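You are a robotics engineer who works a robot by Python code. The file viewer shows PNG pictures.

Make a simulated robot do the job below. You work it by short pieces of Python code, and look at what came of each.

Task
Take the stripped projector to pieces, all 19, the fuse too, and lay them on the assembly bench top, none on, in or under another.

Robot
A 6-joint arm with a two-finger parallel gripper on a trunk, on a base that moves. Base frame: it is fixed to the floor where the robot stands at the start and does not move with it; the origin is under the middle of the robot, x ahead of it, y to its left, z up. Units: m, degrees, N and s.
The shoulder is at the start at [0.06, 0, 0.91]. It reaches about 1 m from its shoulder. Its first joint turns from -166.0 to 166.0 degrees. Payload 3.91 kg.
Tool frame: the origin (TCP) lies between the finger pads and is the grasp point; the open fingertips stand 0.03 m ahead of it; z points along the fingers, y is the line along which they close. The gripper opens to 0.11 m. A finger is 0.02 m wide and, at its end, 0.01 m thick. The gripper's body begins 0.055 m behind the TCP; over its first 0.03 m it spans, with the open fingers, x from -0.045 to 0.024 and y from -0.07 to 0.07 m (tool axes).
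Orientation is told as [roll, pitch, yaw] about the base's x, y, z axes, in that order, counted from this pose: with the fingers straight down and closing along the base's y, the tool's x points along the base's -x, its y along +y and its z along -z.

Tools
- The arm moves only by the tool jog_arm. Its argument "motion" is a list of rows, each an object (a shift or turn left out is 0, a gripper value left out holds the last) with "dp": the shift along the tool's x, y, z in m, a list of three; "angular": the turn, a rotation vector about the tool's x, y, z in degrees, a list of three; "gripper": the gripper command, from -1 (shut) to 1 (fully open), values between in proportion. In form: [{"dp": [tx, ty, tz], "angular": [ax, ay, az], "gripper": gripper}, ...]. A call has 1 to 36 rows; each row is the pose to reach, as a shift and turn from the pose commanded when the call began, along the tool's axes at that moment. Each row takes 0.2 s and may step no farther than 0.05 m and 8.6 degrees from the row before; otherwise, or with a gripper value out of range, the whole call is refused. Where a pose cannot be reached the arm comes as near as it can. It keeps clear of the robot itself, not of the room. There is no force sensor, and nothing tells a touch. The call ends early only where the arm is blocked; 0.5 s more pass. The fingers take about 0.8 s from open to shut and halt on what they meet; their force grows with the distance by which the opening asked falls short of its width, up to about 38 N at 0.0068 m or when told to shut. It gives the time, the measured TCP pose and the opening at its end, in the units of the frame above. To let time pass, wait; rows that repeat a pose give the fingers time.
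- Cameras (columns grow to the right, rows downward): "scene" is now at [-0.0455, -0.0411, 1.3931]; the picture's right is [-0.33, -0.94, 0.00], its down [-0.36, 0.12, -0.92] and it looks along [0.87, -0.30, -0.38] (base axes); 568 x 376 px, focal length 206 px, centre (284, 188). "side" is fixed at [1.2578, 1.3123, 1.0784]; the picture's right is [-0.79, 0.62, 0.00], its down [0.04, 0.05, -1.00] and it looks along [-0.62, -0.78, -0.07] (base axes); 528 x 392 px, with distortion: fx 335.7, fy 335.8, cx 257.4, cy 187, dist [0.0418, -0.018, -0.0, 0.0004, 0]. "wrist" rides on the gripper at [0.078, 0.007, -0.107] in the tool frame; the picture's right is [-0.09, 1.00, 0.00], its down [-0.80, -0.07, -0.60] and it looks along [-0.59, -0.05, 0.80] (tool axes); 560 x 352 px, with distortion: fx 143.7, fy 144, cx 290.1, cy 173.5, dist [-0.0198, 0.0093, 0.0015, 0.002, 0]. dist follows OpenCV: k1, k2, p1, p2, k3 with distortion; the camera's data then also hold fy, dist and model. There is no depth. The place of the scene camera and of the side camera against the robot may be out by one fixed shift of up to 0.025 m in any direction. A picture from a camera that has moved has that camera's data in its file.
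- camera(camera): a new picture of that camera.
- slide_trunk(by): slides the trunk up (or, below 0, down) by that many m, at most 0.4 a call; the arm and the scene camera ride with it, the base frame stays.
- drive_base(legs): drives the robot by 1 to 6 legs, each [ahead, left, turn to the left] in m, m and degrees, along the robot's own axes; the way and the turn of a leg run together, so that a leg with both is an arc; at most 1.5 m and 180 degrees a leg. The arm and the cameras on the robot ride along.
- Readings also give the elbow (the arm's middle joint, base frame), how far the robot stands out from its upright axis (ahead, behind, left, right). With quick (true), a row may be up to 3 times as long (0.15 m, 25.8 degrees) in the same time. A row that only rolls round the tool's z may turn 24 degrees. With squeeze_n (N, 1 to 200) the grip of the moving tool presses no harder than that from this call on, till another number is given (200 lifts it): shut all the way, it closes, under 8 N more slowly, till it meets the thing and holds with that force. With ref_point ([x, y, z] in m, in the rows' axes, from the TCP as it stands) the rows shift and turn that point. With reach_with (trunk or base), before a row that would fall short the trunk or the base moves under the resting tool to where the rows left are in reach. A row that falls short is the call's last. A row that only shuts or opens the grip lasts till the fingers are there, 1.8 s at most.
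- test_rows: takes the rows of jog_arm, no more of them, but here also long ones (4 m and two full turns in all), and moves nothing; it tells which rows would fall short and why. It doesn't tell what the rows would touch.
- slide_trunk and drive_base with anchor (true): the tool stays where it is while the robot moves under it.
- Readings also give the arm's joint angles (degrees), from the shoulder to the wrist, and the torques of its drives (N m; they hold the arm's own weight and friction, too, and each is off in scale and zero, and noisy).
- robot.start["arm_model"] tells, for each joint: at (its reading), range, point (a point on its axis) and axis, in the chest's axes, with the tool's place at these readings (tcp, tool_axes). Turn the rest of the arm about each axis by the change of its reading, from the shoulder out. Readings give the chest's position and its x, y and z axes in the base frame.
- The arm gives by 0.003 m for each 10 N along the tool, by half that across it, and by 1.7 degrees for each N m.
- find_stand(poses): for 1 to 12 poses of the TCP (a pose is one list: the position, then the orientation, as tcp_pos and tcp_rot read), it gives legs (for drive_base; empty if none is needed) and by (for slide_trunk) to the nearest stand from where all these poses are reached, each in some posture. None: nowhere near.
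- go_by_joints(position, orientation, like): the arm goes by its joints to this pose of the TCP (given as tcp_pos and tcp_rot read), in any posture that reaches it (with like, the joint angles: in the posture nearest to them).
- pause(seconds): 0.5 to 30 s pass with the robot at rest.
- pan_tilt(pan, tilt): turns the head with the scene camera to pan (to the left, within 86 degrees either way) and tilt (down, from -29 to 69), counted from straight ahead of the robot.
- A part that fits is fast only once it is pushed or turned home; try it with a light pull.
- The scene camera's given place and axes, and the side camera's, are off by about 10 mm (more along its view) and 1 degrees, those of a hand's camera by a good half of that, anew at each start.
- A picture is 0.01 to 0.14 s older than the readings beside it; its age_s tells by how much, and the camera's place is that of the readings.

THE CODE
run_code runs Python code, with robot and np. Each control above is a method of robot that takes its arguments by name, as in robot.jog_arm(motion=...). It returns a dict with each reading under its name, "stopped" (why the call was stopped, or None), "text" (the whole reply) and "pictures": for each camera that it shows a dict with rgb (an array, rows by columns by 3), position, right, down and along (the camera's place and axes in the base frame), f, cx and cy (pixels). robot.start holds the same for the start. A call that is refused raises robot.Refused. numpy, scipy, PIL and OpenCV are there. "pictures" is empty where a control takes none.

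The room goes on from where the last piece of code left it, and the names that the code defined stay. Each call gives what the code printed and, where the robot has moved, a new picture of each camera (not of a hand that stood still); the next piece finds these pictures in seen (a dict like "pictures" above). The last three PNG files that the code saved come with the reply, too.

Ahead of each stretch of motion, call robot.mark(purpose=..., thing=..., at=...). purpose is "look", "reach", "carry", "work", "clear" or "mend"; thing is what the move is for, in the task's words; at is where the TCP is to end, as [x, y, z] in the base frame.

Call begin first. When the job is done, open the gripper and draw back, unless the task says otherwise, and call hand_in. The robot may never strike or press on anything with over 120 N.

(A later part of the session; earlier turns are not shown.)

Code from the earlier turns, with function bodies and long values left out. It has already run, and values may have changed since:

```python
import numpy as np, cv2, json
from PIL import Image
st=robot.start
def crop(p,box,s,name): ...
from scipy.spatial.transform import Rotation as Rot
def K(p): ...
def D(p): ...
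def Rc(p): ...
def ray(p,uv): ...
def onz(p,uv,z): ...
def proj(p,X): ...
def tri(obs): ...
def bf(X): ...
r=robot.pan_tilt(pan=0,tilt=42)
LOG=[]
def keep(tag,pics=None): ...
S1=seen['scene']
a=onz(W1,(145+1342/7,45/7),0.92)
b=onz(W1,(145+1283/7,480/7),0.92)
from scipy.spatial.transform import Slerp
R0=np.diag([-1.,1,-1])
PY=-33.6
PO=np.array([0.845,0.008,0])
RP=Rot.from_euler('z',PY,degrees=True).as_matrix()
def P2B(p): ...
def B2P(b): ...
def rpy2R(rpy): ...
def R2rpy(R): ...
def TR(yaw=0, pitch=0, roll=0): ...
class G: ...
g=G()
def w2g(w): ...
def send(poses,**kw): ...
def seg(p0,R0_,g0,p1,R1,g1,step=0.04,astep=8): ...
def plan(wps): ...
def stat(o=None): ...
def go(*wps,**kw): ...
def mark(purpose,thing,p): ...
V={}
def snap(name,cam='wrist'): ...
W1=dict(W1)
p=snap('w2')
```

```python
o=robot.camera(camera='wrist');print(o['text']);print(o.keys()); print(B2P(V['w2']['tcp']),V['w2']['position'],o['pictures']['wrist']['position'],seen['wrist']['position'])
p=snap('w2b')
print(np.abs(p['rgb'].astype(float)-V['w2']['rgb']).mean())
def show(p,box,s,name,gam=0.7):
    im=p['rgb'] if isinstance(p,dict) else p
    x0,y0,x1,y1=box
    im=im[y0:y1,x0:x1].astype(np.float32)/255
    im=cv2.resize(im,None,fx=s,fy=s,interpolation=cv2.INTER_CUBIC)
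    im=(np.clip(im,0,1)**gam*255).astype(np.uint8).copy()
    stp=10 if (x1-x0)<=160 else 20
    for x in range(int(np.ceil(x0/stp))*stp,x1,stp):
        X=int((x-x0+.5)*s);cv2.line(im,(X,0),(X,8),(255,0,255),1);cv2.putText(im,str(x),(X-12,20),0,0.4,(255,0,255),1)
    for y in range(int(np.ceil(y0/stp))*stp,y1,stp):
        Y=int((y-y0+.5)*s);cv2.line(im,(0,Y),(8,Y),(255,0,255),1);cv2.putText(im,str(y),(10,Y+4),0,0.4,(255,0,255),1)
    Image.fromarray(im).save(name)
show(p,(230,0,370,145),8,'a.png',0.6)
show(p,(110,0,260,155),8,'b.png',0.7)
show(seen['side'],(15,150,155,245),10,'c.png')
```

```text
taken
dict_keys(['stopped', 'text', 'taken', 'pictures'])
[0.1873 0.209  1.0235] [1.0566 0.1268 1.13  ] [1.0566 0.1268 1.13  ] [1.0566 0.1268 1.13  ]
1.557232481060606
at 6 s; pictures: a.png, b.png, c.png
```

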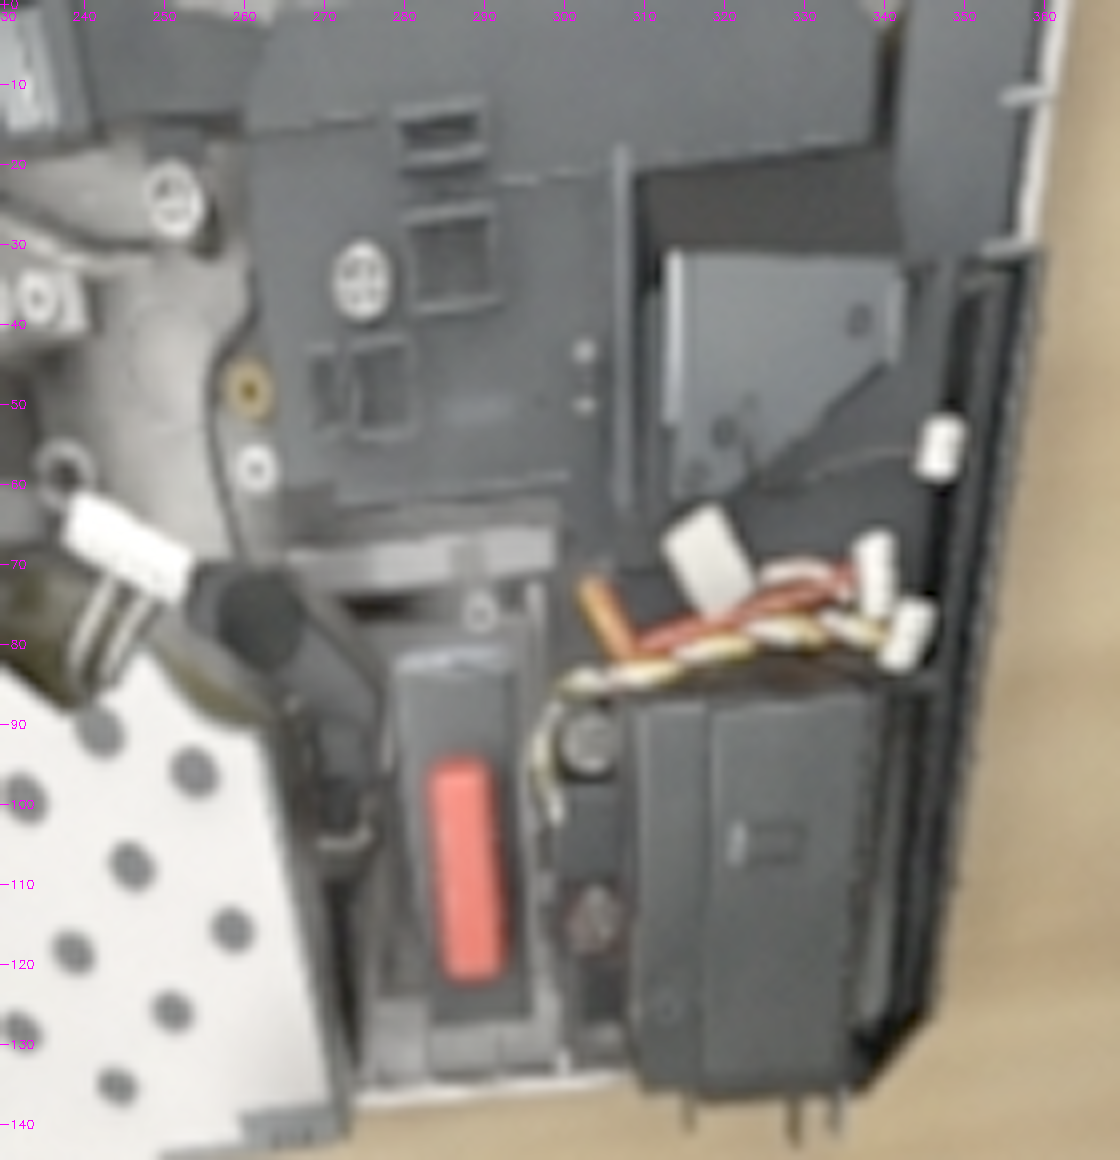

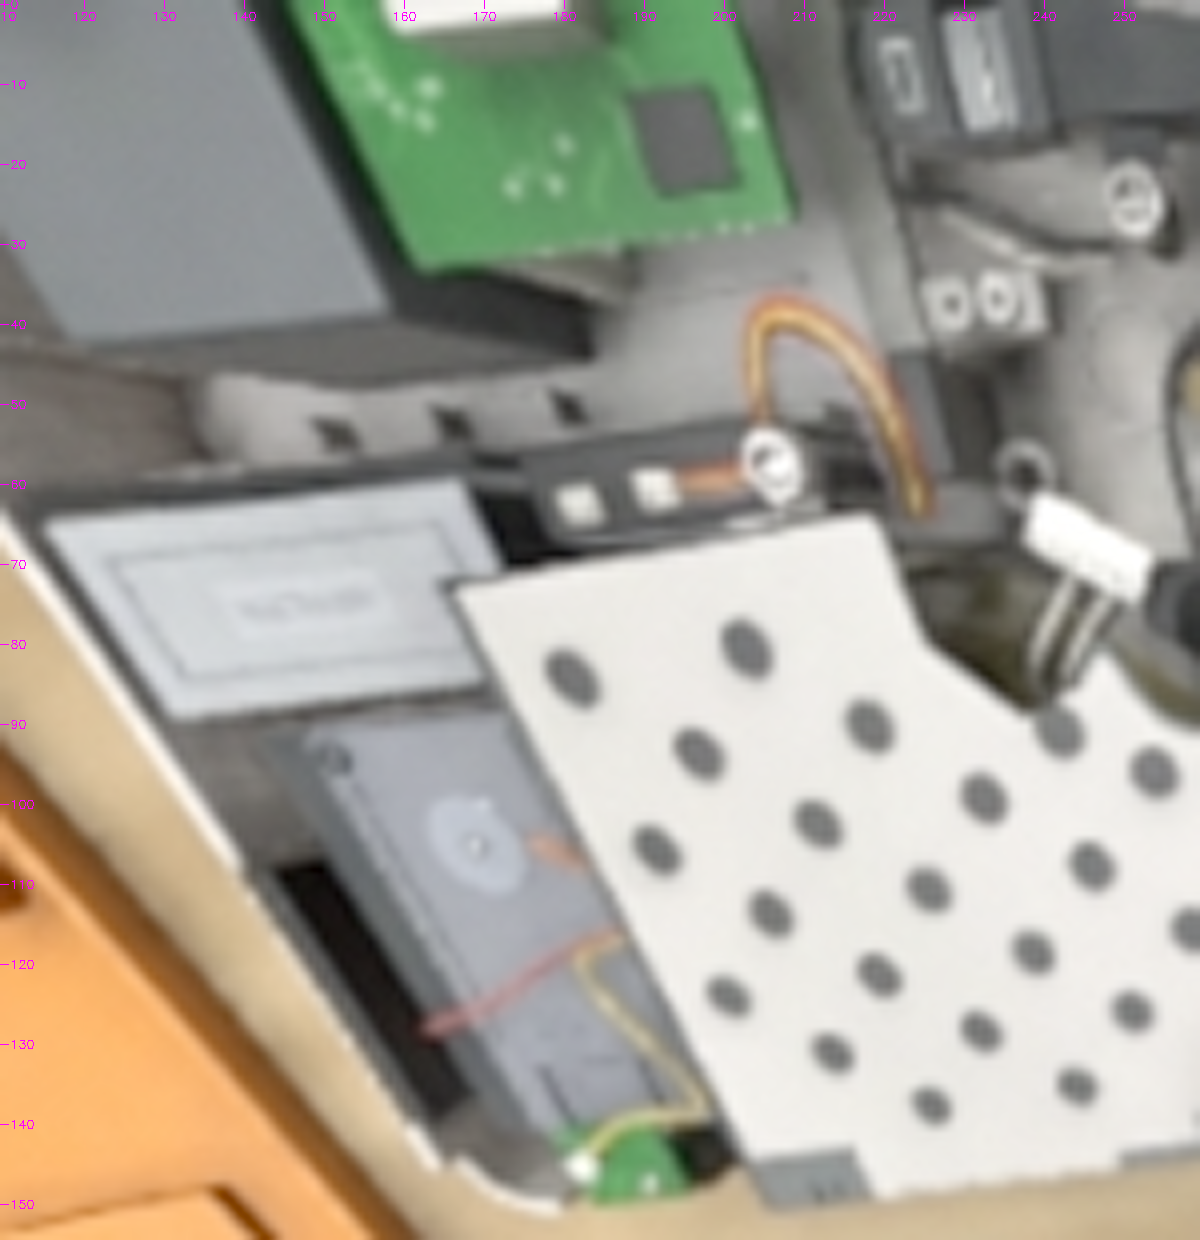

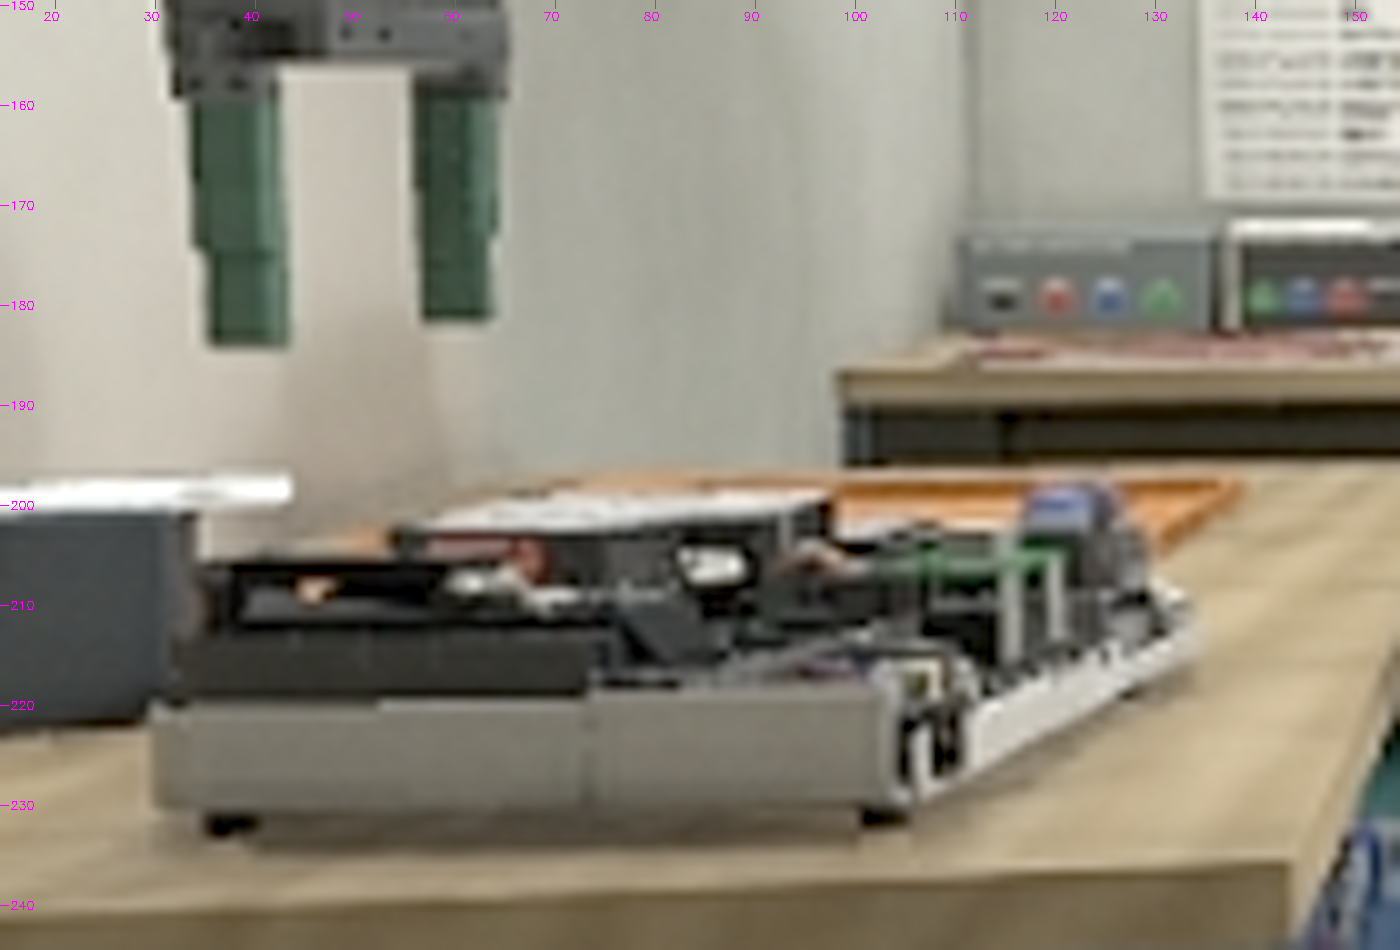

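```python
def T(*obs,pr=True):
    X,res=tri([(V[k],u) for k,u in obs]); 
    if pr: print(B2P(X),[tuple(x) for x in res])
    return B2P(X)
def a7(x,y): return (145+x/7-.5,y/7-.5)
def a5(x,y): return (100+x/5-.5,y/5-.5)
for nm,u1,u2 in [('hole',(525,627),(407,423)),('hole2',(845,793),(795,580)),('hole3',(682,878),(632,690)),('red',(973,715),(936,478)),('screw1',(940,460),(875,175)),('screw2',(846,406),(757,125)),('screw3',(645,528),(533,290)),('green',(668,410),(545,135)),('white',(588,326),(400,10)),('optic',(452,432),(292,195)),('conn',(1228,580),(1237,280)),('gray',(240,517),(78,325)),('fan',(1072,905),(1055,685))]:
    print(nm,end=' ');T(('w1',a7(*u1)),('w2',a5(*u2)))
```

```text
hole [0.1137 0.0817 0.9274] [(np.float64(0.0), np.float64(-0.0)), (np.float64(0.0), np.float64(0.1))]
hole2 [0.1609 0.1658 0.9167] [(np.float64(0.0), np.float64(0.0)), (np.float64(-0.0), np.float64(-0.0))]
hole3 [0.1853 0.1121 0.9255] [(np.float64(0.1), np.float64(0.2)), (np.float64(-0.1), np.float64(-0.3))]
red [0.1383 0.2077 0.9184] [(np.float64(0.4), np.float64(0.1)), (np.float64(-0.7), np.float64(-0.1))]
screw1 [0.0758 0.1986 0.8947] [(np.float64(0.4), np.float64(-0.0)), (np.float64(-0.7), np.float64(0.1))]
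screw2 [0.0632 0.1711 0.8848] [(np.float64(0.2), np.float64(-0.1)), (np.float64(-0.3), np.float64(0.2))]
screw3 [0.091  0.1158 0.9117] [(np.float64(0.1), np.float64(-0.2)), (np.float64(-0.1), np.float64(0.3))]
green [0.0643 0.1253 0.9019] [(np.float64(0.4), np.float64(-0.4)), (np.float64(-0.6), np.float64(0.8))]
white [0.0494 0.1129 0.9205] [(np.float64(0.0), np.float64(-0.0)), (np.float64(-0.0), np.float64(0.0))]
optic [0.0696 0.0663 0.9075] [(np.float64(0.0), np.float64(-0.1)), (np.float64(-0.0), np.float64(0.1))]
conn [0.1034 0.2784 0.9257] [(np.float64(0.3), np.float64(0.5)), (np.float64(-0.5), np.float64(-0.8))]
gray [0.0884 0.0023 0.9113] [(np.float64(0.0), np.float64(-0.1)), (np.float64(0.0), np.float64(0.2))]
fan [0.1877 0.2371 0.943 ] [(np.float64(-0.1), np.float64(0.1)), (np.float64(0.2), np.float64(-0.2))]
at 6 s; pictures: none, as the robot has not moved
```

```python
mark('look','stripped projector',[0.11,0.24,0.995])
go({'p':[0.11,0.24,0.995]}); p=snap('w3'); show(p,(170,0,370,150),7,'a.png',0.7)
mark('look','stripped projector',[0.11,0.08,0.995])
go({'p':[0.11,0.08,0.995]}); p=snap('w4'); show(p,(190,0,390,150),7,'b.png',0.7)
mark('look','stripped projector',[0.21,0.06,0.995])
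go({'p':[0.21,0.06,0.995]}); p=snap('w5'); show(p,(220,0,420,150),7,'c.png',0.7)
```

```text
t 7.2 P [0.106  0.2382 0.9954] cmd [0.11  0.24  0.995] rot [-0.2, 0.1, -33.6] w 0.1102 tq [-0.93, -22.79, -0.11, -8.41, -0.73, 0.05, -0.27] j [-36.0, 38.4, 0.0, 55.8, 0.0, 85.9, 44.3]
t 8.6 P [0.1111 0.0797 0.9949] cmd [0.11  0.08  0.995] rot [-0.1, 0.2, -33.4] w 0.1102 tq [-1.0, -17.7, -0.17, -8.37, -0.89, 0.08, -0.18] j [-22.4, 28.4, 0.0, 71.6, 0.1, 80.2, 30.7]
t 9.8 P [0.209  0.0589 0.9956] cmd [0.21  0.06  0.995] rot [-0.1, 0.1, -33.4] w 0.1102 tq [-1.04, -23.11, -0.15, -8.2, -0.93, -0.09, -0.2] j [-15.9, 39.3, 0.0, 54.5, 0.0, 86.4, 24.2]
at 10 s; pictures: scene, wrist, side, a.png, b.png, c.png
```

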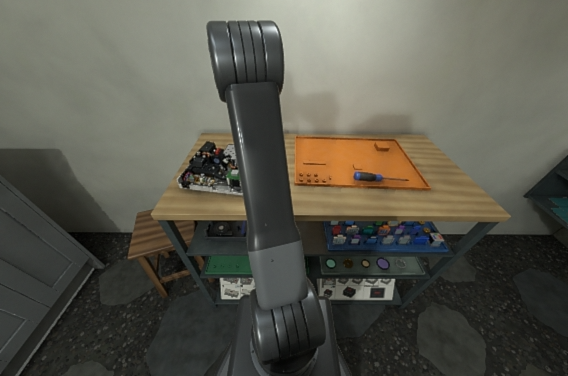

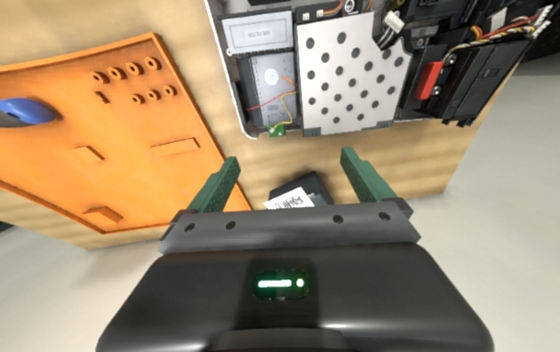

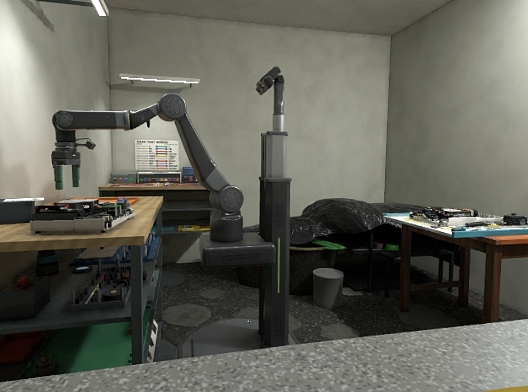

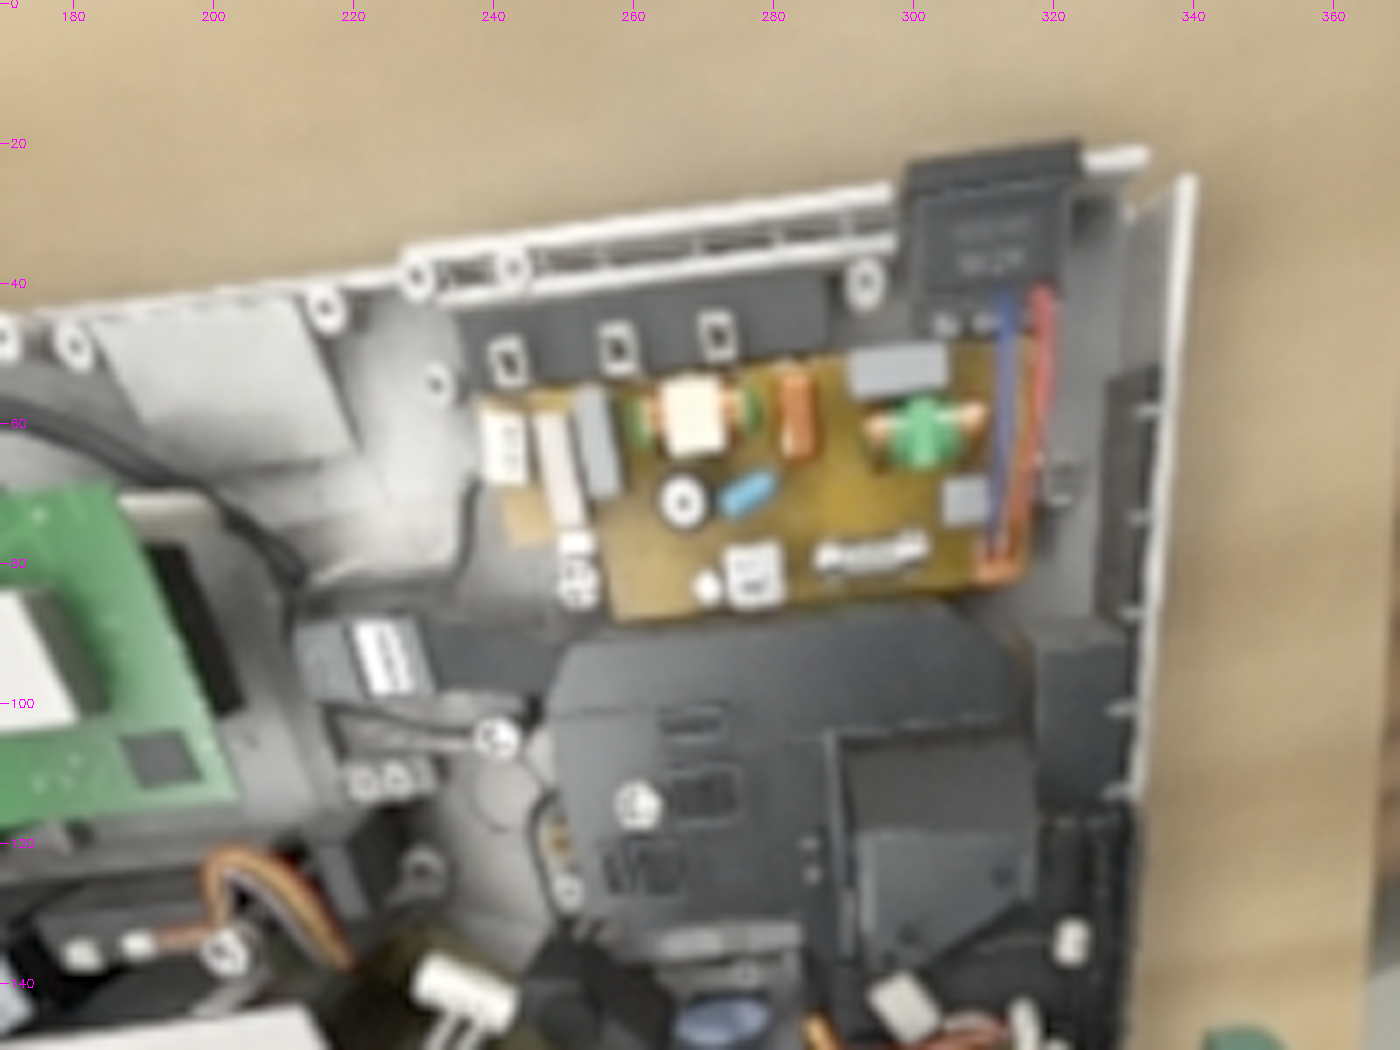

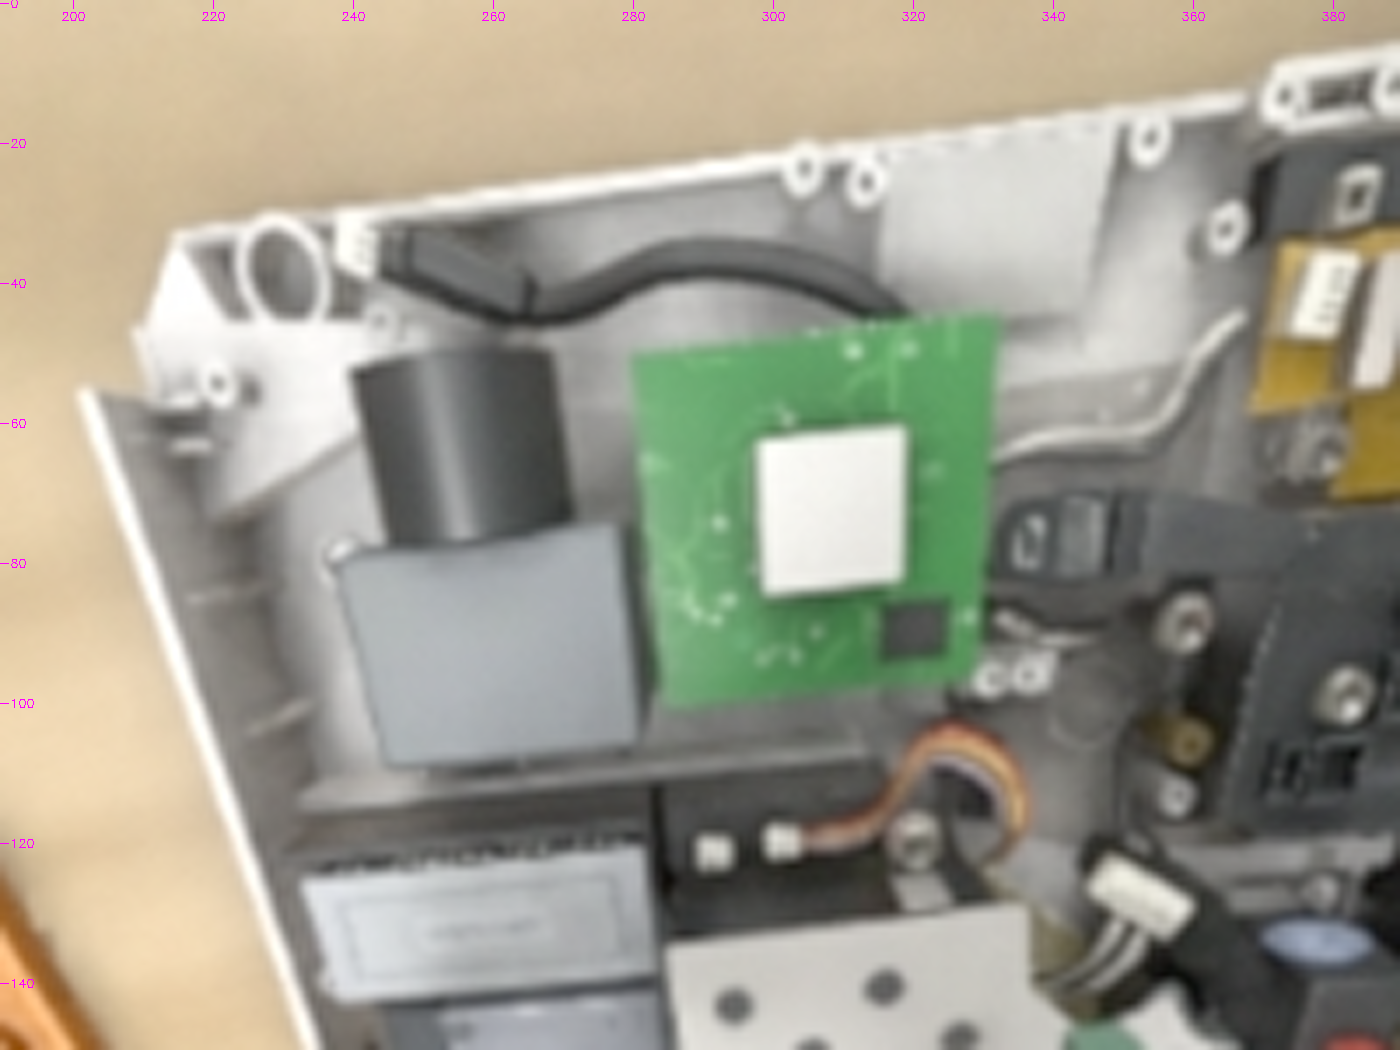

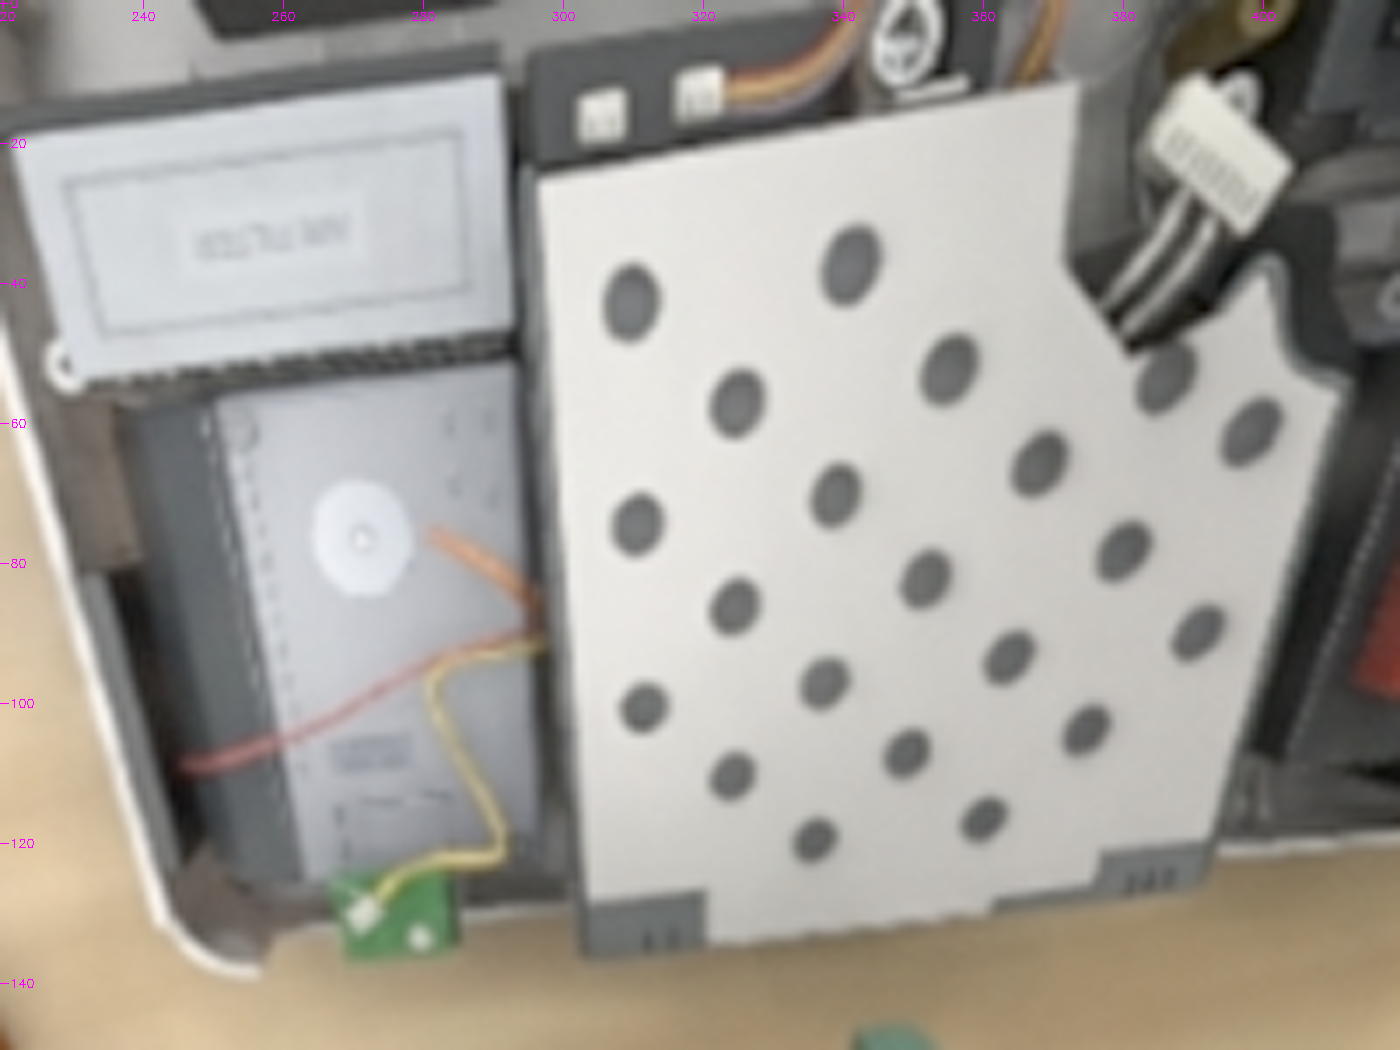

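```python
for k in ['w2','w3','w4','w5']:
    p=V[k];R=rpy2R(p['rot']);print(k,R.T@(p['position']-p['tcp']),(R.T@Rc(p)).T.round(4).tolist())
def drawpts(p,box,s,name,pts=[],lines=[],gam=0.7):
    show(p,box,s,name,gam); im=np.array(Image.open(name))
    for u in pts: cv2.circle(im,(int((u[0]-box[0]+.5)*s),int((u[1]-box[1]+.5)*s)),3,(255,0,0),-1)
    for l in lines:
        l=((np.array(l)-box[:2]+.5)*s).astype(np.int32);cv2.polylines(im,[l],False,(255,255,0),1)
    Image.fromarray(im).save(name)
p=V['w5'];R=rpy2R(p['rot'])
pts=[p['tcp']+R@np.array([x,y,0.03]) for x in(-.01,.01) for y in(-.055,.055,-.065,.065)]
print(proj(p,pts))
drawpts(p,(170,135,270,225),12,'a.png',proj(p,pts))
drawpts(p,(325,135,425,225),12,'b.png',proj(p,pts))
show(V['w5'],(380,0,560,135),7,'c.png',0.55)
```

```text
w2 [ 0.0772  0.0067 -0.1063] [[-0.0854, 0.9963, -0.0016], [-0.7998, -0.0695, -0.5962], [-0.5941, -0.0496, 0.8029]]
w3 [ 0.0775  0.0056 -0.1079] [[-0.0857, 0.9963, -0.0024], [-0.8014, -0.0704, -0.594], [-0.592, -0.049, 0.8045]]
w4 [ 0.0774  0.0064 -0.1063] [[-0.0878, 0.9961, -0.0022], [-0.8016, -0.072, -0.5935], [-0.5914, -0.0503, 0.8048]]
w5 [ 0.079   0.0064 -0.1075] [[-0.0895, 0.996, 0.0008], [-0.8016, -0.0715, -0.5936], [-0.5911, -0.0538, 0.8048]]
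[[244.501  168.4887]
 [340.6042 161.2532]
 [236.1736 169.1322]
 [349.6798 160.5877]
 [239.4321 153.2692]
 [342.8453 144.8255]
 [230.5075 154.0301]
 [352.6408 144.06  ]]
at 10 s; pictures: a.png, b.png, c.png
```

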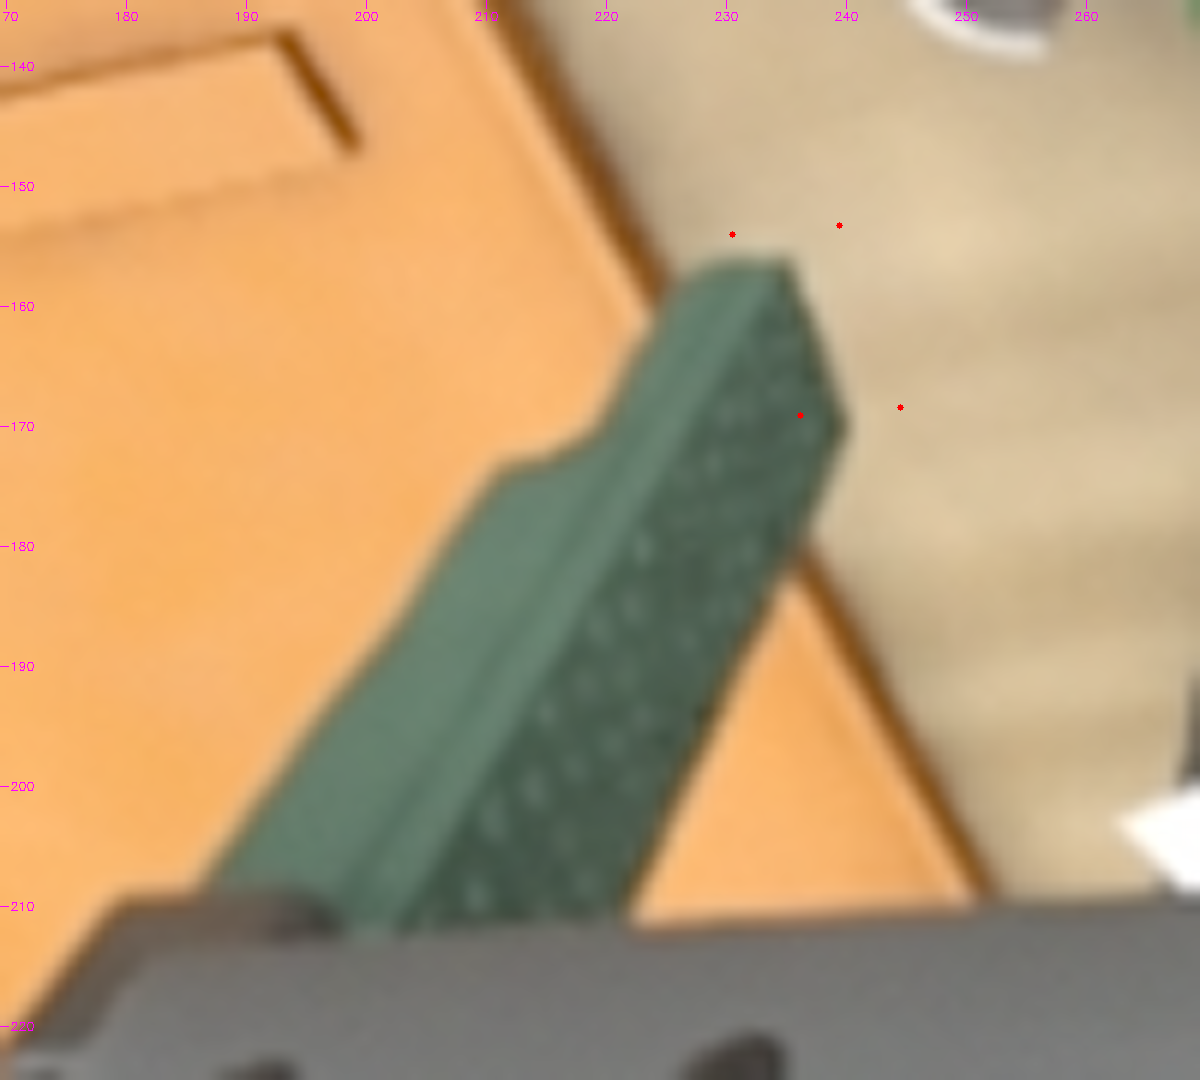

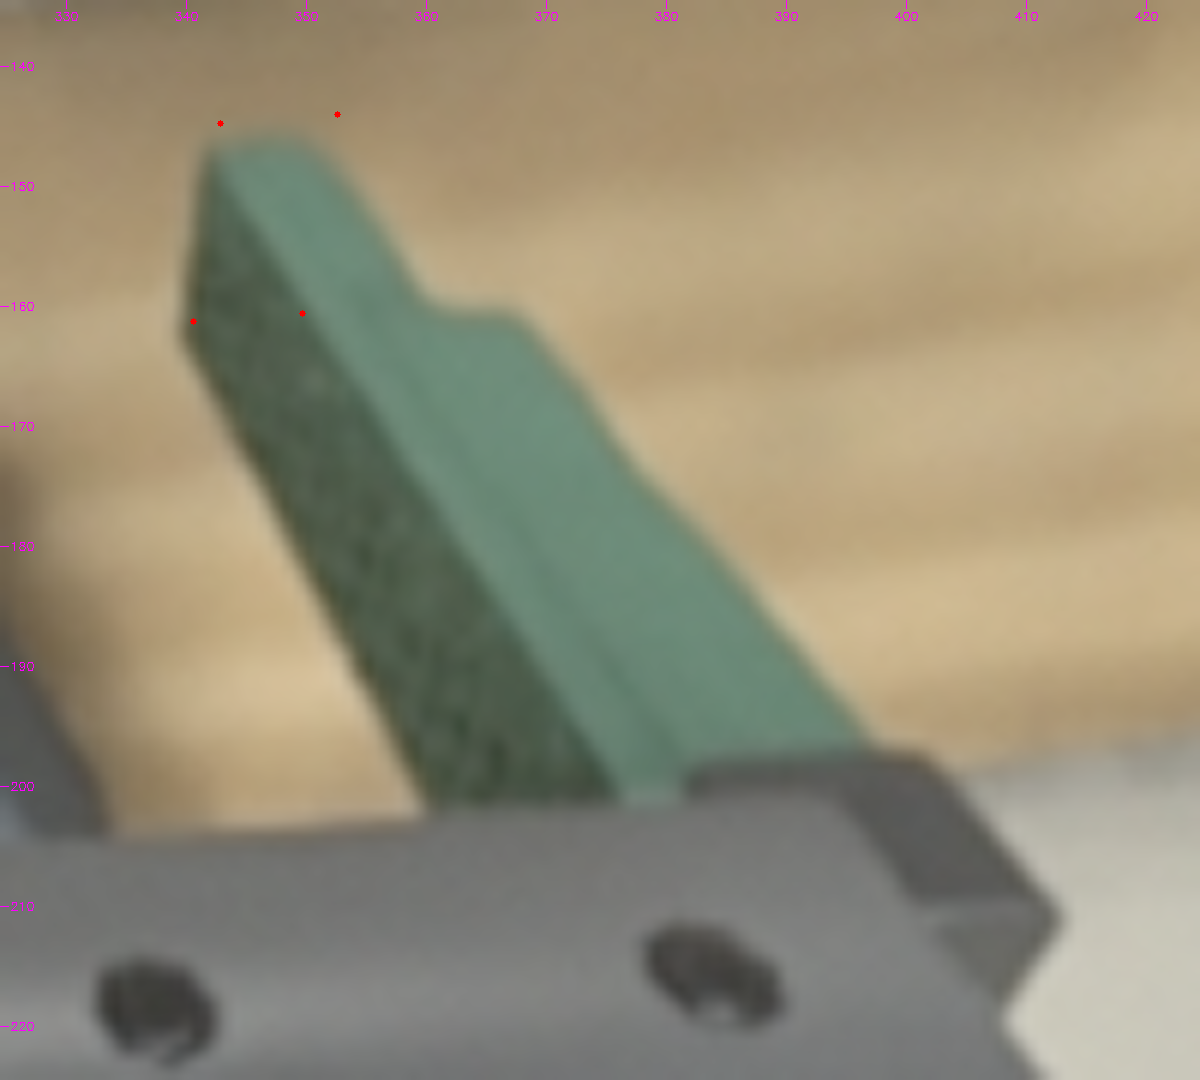

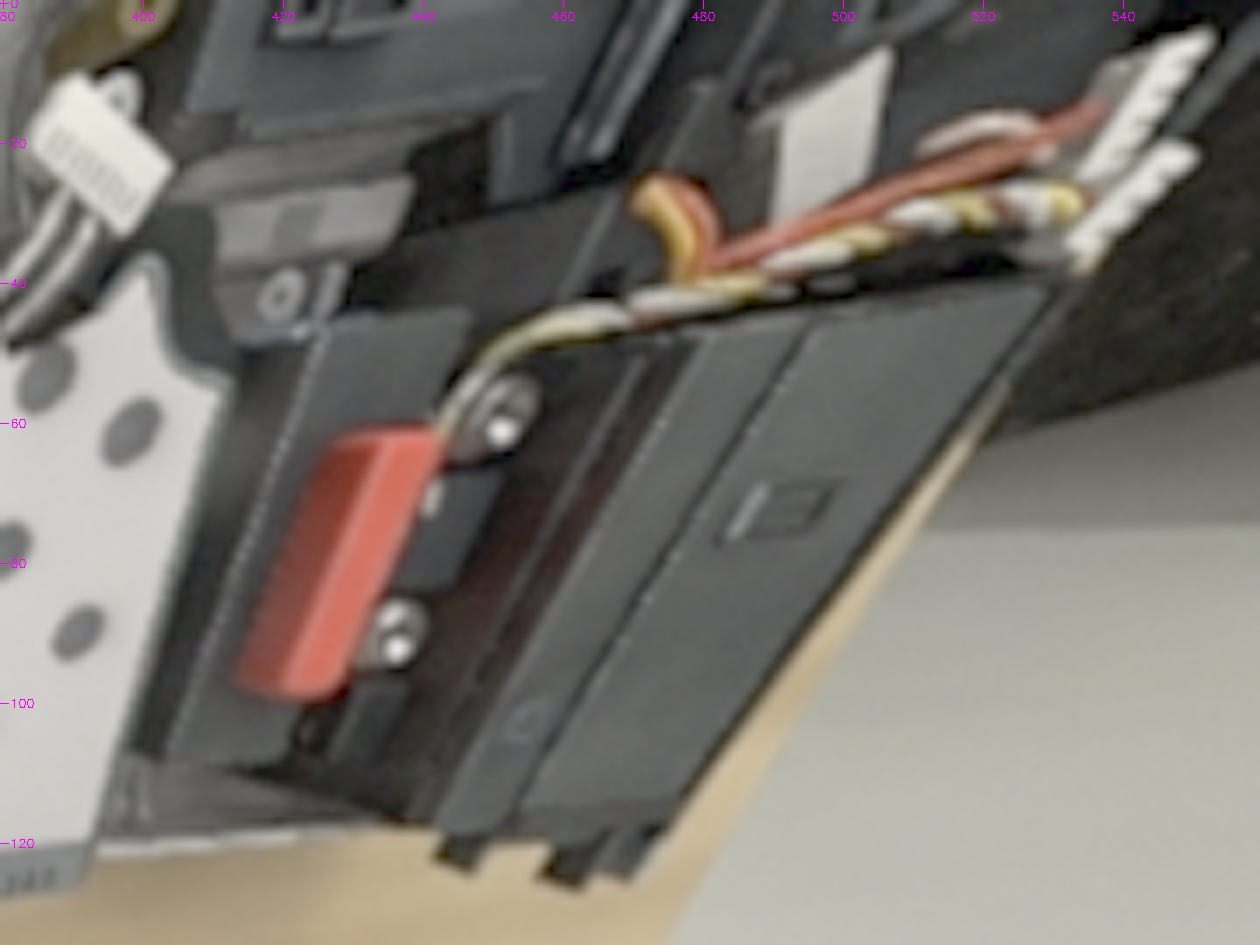

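```python
from scipy.optimize import least_squares
from scipy.sparse import lil_matrix
def projf(p,X):
    c=(X-np.array(p['position']))@Rc(p); z=np.maximum(c[...,2],1e-3); x=c[...,0]/z;y=c[...,1]/z
    k1,k2,p1,p2,k3=D(p); r2=x*x+y*y; f=1+k1*r2+k2*r2*r2
    xd=x*f+2*p1*x*y+p2*(r2+2*x*x); yd=y*f+p1*(r2+2*y*y)+2*p2*x*y
    return np.stack([xd*p['f']+p['cx'],yd*p.get('fy',p['f'])+p['cy']],-1)
def gmask(p):
    m=np.ones(p['rgb'].shape[:2],np.uint8)
    if 'tcp' not in p or m.shape!=(352,560): return m
    cv2.fillPoly(m,[np.array([[90,352],[150,255],[158,235],[176,206],[405,193],[416,210],[430,255],[500,352]])],0)
    w=p.get('w',0.11)
    for sgn in(-1,1):
        q=np.array([[x,sgn*(w/2+y),z] for x in(-.014,.014) for y,z in((-.003,.034),(.013,.034),(.022,0),(.024,-.06),(-.003,-.06))])
        uv=projf({'position':HE[0],'right':HE[1][:,0],'down':HE[1][:,1],'along':HE[1][:,2],'f':143.7,'fy':144,'cx':290.1,'cy':173.5,'dist':p['dist']},q)
        cv2.fillPoly(m,[cv2.convexHull(uv.astype(np.int32))],0)
    return m
Rn=Rot.from_matrix([rpy2R(V[k]['rot']).T@Rc(V[k]) for k in V]).mean().as_matrix()
HE0=(np.array([0.078,0.0068,-0.107]),Rn); HE=(HE0[0]+[0,0.002,0.003],Rn)
# ortho picture: as the robot sees it (up = +x, left = +y)
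def grid(box,res):
    x0,x1,y0,y1=box
    xs=np.arange(x1,x0,-res);ys=np.arange(y1,y0,-res)
    return np.meshgrid(xs,ys,indexing='ij')
def ortho(p,z,box,res,mask=False):
    gx,gy=grid(box,res); X=P2B(np.stack([gx,gy,np.broadcast_to(z,gx.shape)],-1))
    uv=projf(p,X).astype(np.float32)
    im=cv2.remap(p['rgb'],uv[...,0],uv[...,1],cv2.INTER_CUBIC)
    if mask: return im,cv2.remap(gmask(p),uv[...,0],uv[...,1],cv2.INTER_NEAREST)
    return im
def match(ka,kb,box=(-0.08,0.30,-0.2,0.36),z0=0.9,res=0.0007,hw=9,n=400,thr=0.86,zr=(0.86,0.945)):
    a,ma=ortho(V[ka],z0,box,res,True);b,mb=ortho(V[kb],z0,box,res,True)
    ga=cv2.cvtColor(a,cv2.COLOR_RGB2GRAY).astype(np.float32)**0.7;gb=cv2.cvtColor(b,cv2.COLOR_RGB2GRAY).astype(np.float32)**0.7
    ma=cv2.erode(ma,np.ones((2*hw+3,)*2),borderValue=0);mb=cv2.erode(mb,np.ones((2*hw+3,)*2),borderValue=0)
    pts=cv2.goodFeaturesToTrack(ga,n,0.01,7,mask=ma,blockSize=7)
    out=[]
    if pts is None: return out
    o2P=lambda c,r_:np.array([box[1]-r_*res,box[3]-c*res,z0])
    ca=B2P(V[ka]['position']);cb=B2P(V[kb]['position'])
    for c,r_ in pts[:,0].astype(int):
        X=o2P(c,r_); t=ga[r_-hw:r_+hw+1,c-hw:c+hw+1]
        zs=np.linspace(*zr,30); Y=ca+(X-ca)*((zs-ca[2])/(z0-ca[2]))[:,None]; Z=cb+(Y-cb)*((z0-cb[2])/(zs-cb[2]))[:,None]
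        rr=(box[1]-Z[:,0])/res;cc=(box[3]-Z[:,1])/res
        mg=8
        r0,r1=max(hw,int(rr.min())-mg),min(gb.shape[0]-hw-1,int(rr.max())+mg);c0,c1=max(hw,int(cc.min())-mg),min(gb.shape[1]-hw-1,int(cc.max())+mg)
        if r1-r0<3 or c1-c0<3: continue
        s=cv2.matchTemplate(gb[r0-hw:r1+hw+1,c0-hw:c1+hw+1],t,cv2.TM_CCOEFF_NORMED)
        m=np.zeros(s.shape,np.uint8);cv2.line(m,(int(cc[0]-c0),int(rr[0]-r0)),(int(cc[-1]-c0),int(rr[-1]-r0)),1,2*mg)
        m&=mb[r0:r1+1,c0:c1+1]; s2=np.where(m>0,s,-1); i,j=np.unravel_index(s2.argmax(),s.shape)
        if s2[i,j]<thr or i in(0,s.shape[0]-1) or j in(0,s.shape[1]-1): continue
        s3=s2.copy();s3[max(0,i-5):i+6,max(0,j-5):j+6]=-1
        if s3.max()>s2[i,j]-0.06: continue
        di=0.5*(s[i-1,j]-s[i+1,j])/(s[i-1,j]-2*s[i,j]+s[i+1,j]);dj=0.5*(s[i,j-1]-s[i,j+1])/(s[i,j-1]-2*s[i,j]+s[i,j+1])
        if abs(di)>1 or abs(dj)>1: continue
        out.append((projf(V[ka],P2B(X)),projf(V[kb],P2B(o2P(c0+j+dj,r0+i+di)))))
    return out
for k in V:
    V[k].setdefault('w',0.11); V[k]['raw']=(np.array(V[k]['position']),Rc(V[k]))
M={}
ks=['w1','w2','w3','w4','w5']
for i,ka in enumerate(ks):
    for kb in ks[i+1:]:
        M[ka,kb]=match(ka,kb);print(ka,kb,len(M[ka,kb]))
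```

```text
w1 w2 169
w1 w3 185
w1 w4 122
w1 w5 88
w2 w3 111
w2 w4 80
w2 w5 76
w3 w4 87
w3 w5 38
w4 w5 62
at 10 s; pictures: none, as the robot has not moved
```

```python
def undn(uv):
    p=V['w2'];n=cv2.undistortPointsIter(np.array(uv,float).reshape(-1,1,2),K(p),D(p),None,None,(3,50,1e-9))[:,0]
    n=np.c_[n,np.ones(len(n))];return n/np.linalg.norm(n,axis=1)[:,None]
FING=[((.01,-.055,.03),(235.3,156.0)),((-.01,-.055,.03),(240.0,170.0)),((.01,.055,.03),(341.5,146.8)),((-.01,.055,.03),(339.3,162.3))]
def toolpose(p):
    R1=rpy2R(p['rot']);R2=p['raw'][1]@HE0[1].T
    R=Rot.from_matrix([R1,R2]).mean().as_matrix()
    return (p['tcp']+p['raw'][0]-R@HE0[0])/2,R
def setcam(p,c,R): p['position']=c;p['right'],p['down'],p['along']=R[:,0],R[:,1],R[:,2]
def BA(ks,M,fing=1.0):
    global HE
    tp=[toolpose(V[k]) for k in ks]
    prs=[(ks.index(a),ks.index(b),undn([m[0] for m in ms]),undn([m[1] for m in ms])) for (a,b),ms in M.items() if len(ms) and a in ks and b in ks]
    fx=np.array([f[0] for f in FING]);fu=undn([f[1] for f in FING])
    def cams(x):
        ht=HE0[0]+x[:3]*1e-3;hR=HE0[1]@Rot.from_rotvec(x[3:6],degrees=True).as_matrix();cs=[]
        for i,(t,R) in enumerate(tp):
            y=x[6+6*i:12+6*i];R=Rot.from_rotvec(y[3:],degrees=True).as_matrix()@R
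            cs.append((t+y[:3]*1e-3+R@ht,R@hR))
        return ht,hR,cs
    def epi(x):
        ht,hR,cs=cams(x);e=[]
        for a,b,na,nb in prs:
            da=na@cs[a][1].T;db=nb@cs[b][1].T;t=cs[b][0]-cs[a][0]
            n1=np.cross(t,da);n2=np.cross(t,db)
            e.append(np.sum(n1*db,1)/np.sqrt(np.sum(n1**2,1)+np.sum(n2**2,1))*200)
        return np.concatenate(e)
    def f(x):
        ht,hR,cs=cams(x);e=epi(x)/0.25
        e=np.sign(e)*np.sqrt(2*np.log1p(e*e/2))*0.7
        c=(fx-ht)@hR;c/=np.linalg.norm(c,axis=1)[:,None]
        pr=x[6:].reshape(-1,6)/[.6,.6,.6,.1,.1,.1]
        return np.r_[e,((c-fu)*144/0.5*fing).ravel(),x[:3]/4,x[3:6]/.5,pr.ravel()]
    s=least_squares(f,np.zeros(6+6*len(ks)));x=s.x
    ht,hR,cs=cams(x);HE=(ht,hR)
    for k,c in zip(ks,cs): setcam(V[k],*c)
    e=epi(x);cov=np.linalg.inv(s.jac.T@s.jac)
    print('he',x[:6],'sd',np.sqrt(np.diag(cov))[:6],'med',np.median(np.abs(e)),len(e));print(x[6:].reshape(-1,6).round(2))
    c=(fx-ht)@hR;c/=np.linalg.norm(c,axis=1)[:,None];print(((c-fu)*144).round(1).tolist())
BA(ks,M)
def axes(im,box,res,name,step=0.02,gridl=False):
    im=np.ascontiguousarray(im)
    for x in np.arange(np.ceil(box[0]/step)*step,box[1],step):
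        r_=int(round((box[1]-x)/res));cv2.line(im,(0,r_),(8,r_),(255,0,255),1);cv2.putText(im,'%d'%round(x*1000),(10,r_+4),0,0.4,(255,0,255),1)
        for y in np.arange(np.ceil(box[2]/step)*step,box[3],step):
            c=int(round((box[3]-y)/res));cv2.circle(im,(c,r_),1,(255,0,255),-1)
    for y in np.arange(np.ceil(box[2]/step)*step,box[3],step):
        c=int(round((box[3]-y)/res));cv2.line(im,(c,0),(c,8),(255,0,255),1);cv2.putText(im,'%d'%round(y*1000),(c-12,20),0,0.4,(255,0,255),1)
    if name: Image.fromarray(im).save(name)
    return im
def gam(im,g_=0.7): return ((im/255.)**g_*255).astype(np.uint8)
def sweep(ks,box,res=0.0006,zs=np.arange(0.862,0.945,0.001),win=2.0):
    cost=[]
    for z in zs:
        fs=[];ms=[]
        for k in ks:
            im,m=ortho(V[k],z,box,res,True);f=cv2.GaussianBlur((im.astype(np.float32)/255)**0.6,(0,0),0.8)
            f=f-cv2.GaussianBlur(f,(0,0),4);fs.append(f);ms.append(m)
        cs=[]
        en=[cv2.GaussianBlur((f*f).sum(-1),(0,0),win) for f in fs]
        for i in range(len(ks)):
            for j in range(i+1,len(ks)):
                c=(cv2.GaussianBlur((fs[i]*fs[j]).sum(-1),(0,0),win))/np.sqrt((en[i]+1e-4)*(en[j]+1e-4))
                cs.append(np.where(ms[i]&ms[j],np.clip(c,0,1)**2,np.nan))
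        cs=np.array(cs);cost.append(np.nansum(cs,0)/(np.sum(~np.isnan(cs),0)+1))
    cost=np.array(cost);return zs[cost.argmax(0)],cost.max(0)
box=(-0.02,0.22,-0.02,0.31)
H,Q=sweep(ks,box)
import matplotlib; matplotlib.use('Agg'); import matplotlib.pyplot as plt
def plotH(H,Q,box,name,q=0.25,lo=0.865,hi=0.94):
    plt.figure(figsize=(15,10));plt.imshow(np.where(Q>q,H,np.nan)*1000,extent=np.array([box[3],box[2],box[0],box[1]])*1000,cmap='turbo',vmin=lo*1000,vmax=hi*1000);plt.colorbar(fraction=0.03);plt.grid(alpha=.3);plt.tight_layout();plt.savefig(name,dpi=95);plt.close()
plotH(H,Q,box,'a.png')
axes(gam(ortho(V['w1'],0.905,box,0.00025)),box,0.00025,'b.png')
```

```text
he [ 0.8593  1.3705  4.7581 -0.1625  0.2352  0.3307] sd [0.694  0.605  0.7811 0.2183 0.1751 0.1532] med 0.11836131341311155 1018
[[ 0.04  0.27 -0.01 -0.05  0.07 -0.08]
 [-0.14  0.06 -0.19  0.04 -0.02  0.05]
 [ 0.22  0.2   0.22  0.02 -0.04  0.07]
 [ 0.36 -0.81  0.33 -0.03 -0.02 -0.04]
 [-0.48  0.28 -0.35  0.02 -0.   -0.02]]
[[-0.2, -0.7, -0.2], [0.5, 0.7, 0.2], [-0.1, -0.5, -0.0], [-0.1, 0.6, 0.1]]
Traceback (most recent call last):
  File "code13", line 70, in <module>
    import matplotlib; matplotlib.use('Agg'); import matplotlib.pyplot as plt
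    ^^^^^^^^^^^^^^^^^
ModuleNotFoundError: No module named 'matplotlib'
at 10 s; pictures: none, as the robot has not moved
```

```python
def plotH(H,Q,box,name,q=0.25,lo=0.865,hi=0.945,res=0.0006,s=2.4):
    im=cv2.applyColorMap((np.clip((H-lo)/(hi-lo),0,1)*255).astype(np.uint8),cv2.COLORMAP_TURBO)[...,::-1].copy();im[Q<q]=255
    im=cv2.resize(im,None,fx=s,fy=s,interpolation=cv2.INTER_NEAREST);im=axes(im,box,res/s,None)
    bar=cv2.applyColorMap(np.tile(np.linspace(255,0,im.shape[0]).astype(np.uint8)[:,None],(1,45)),cv2.COLORMAP_TURBO)[...,::-1].copy()
    for z in np.arange(np.ceil(lo*100)/100,hi,0.01): cv2.putText(bar,'%d'%round(z*1000),(2,int((hi-z)/(hi-lo)*im.shape[0])+4),0,0.45,(0,0,0),1)
    Image.fromarray(np.hstack([im,bar])).save(name)
plotH(H,Q,box,'a.png')
axes(gam(ortho(V['w1'],0.905,box,0.00025)),box,0.00025,'b.png')
```

```text
at 10 s; pictures: a.png, b.png
```

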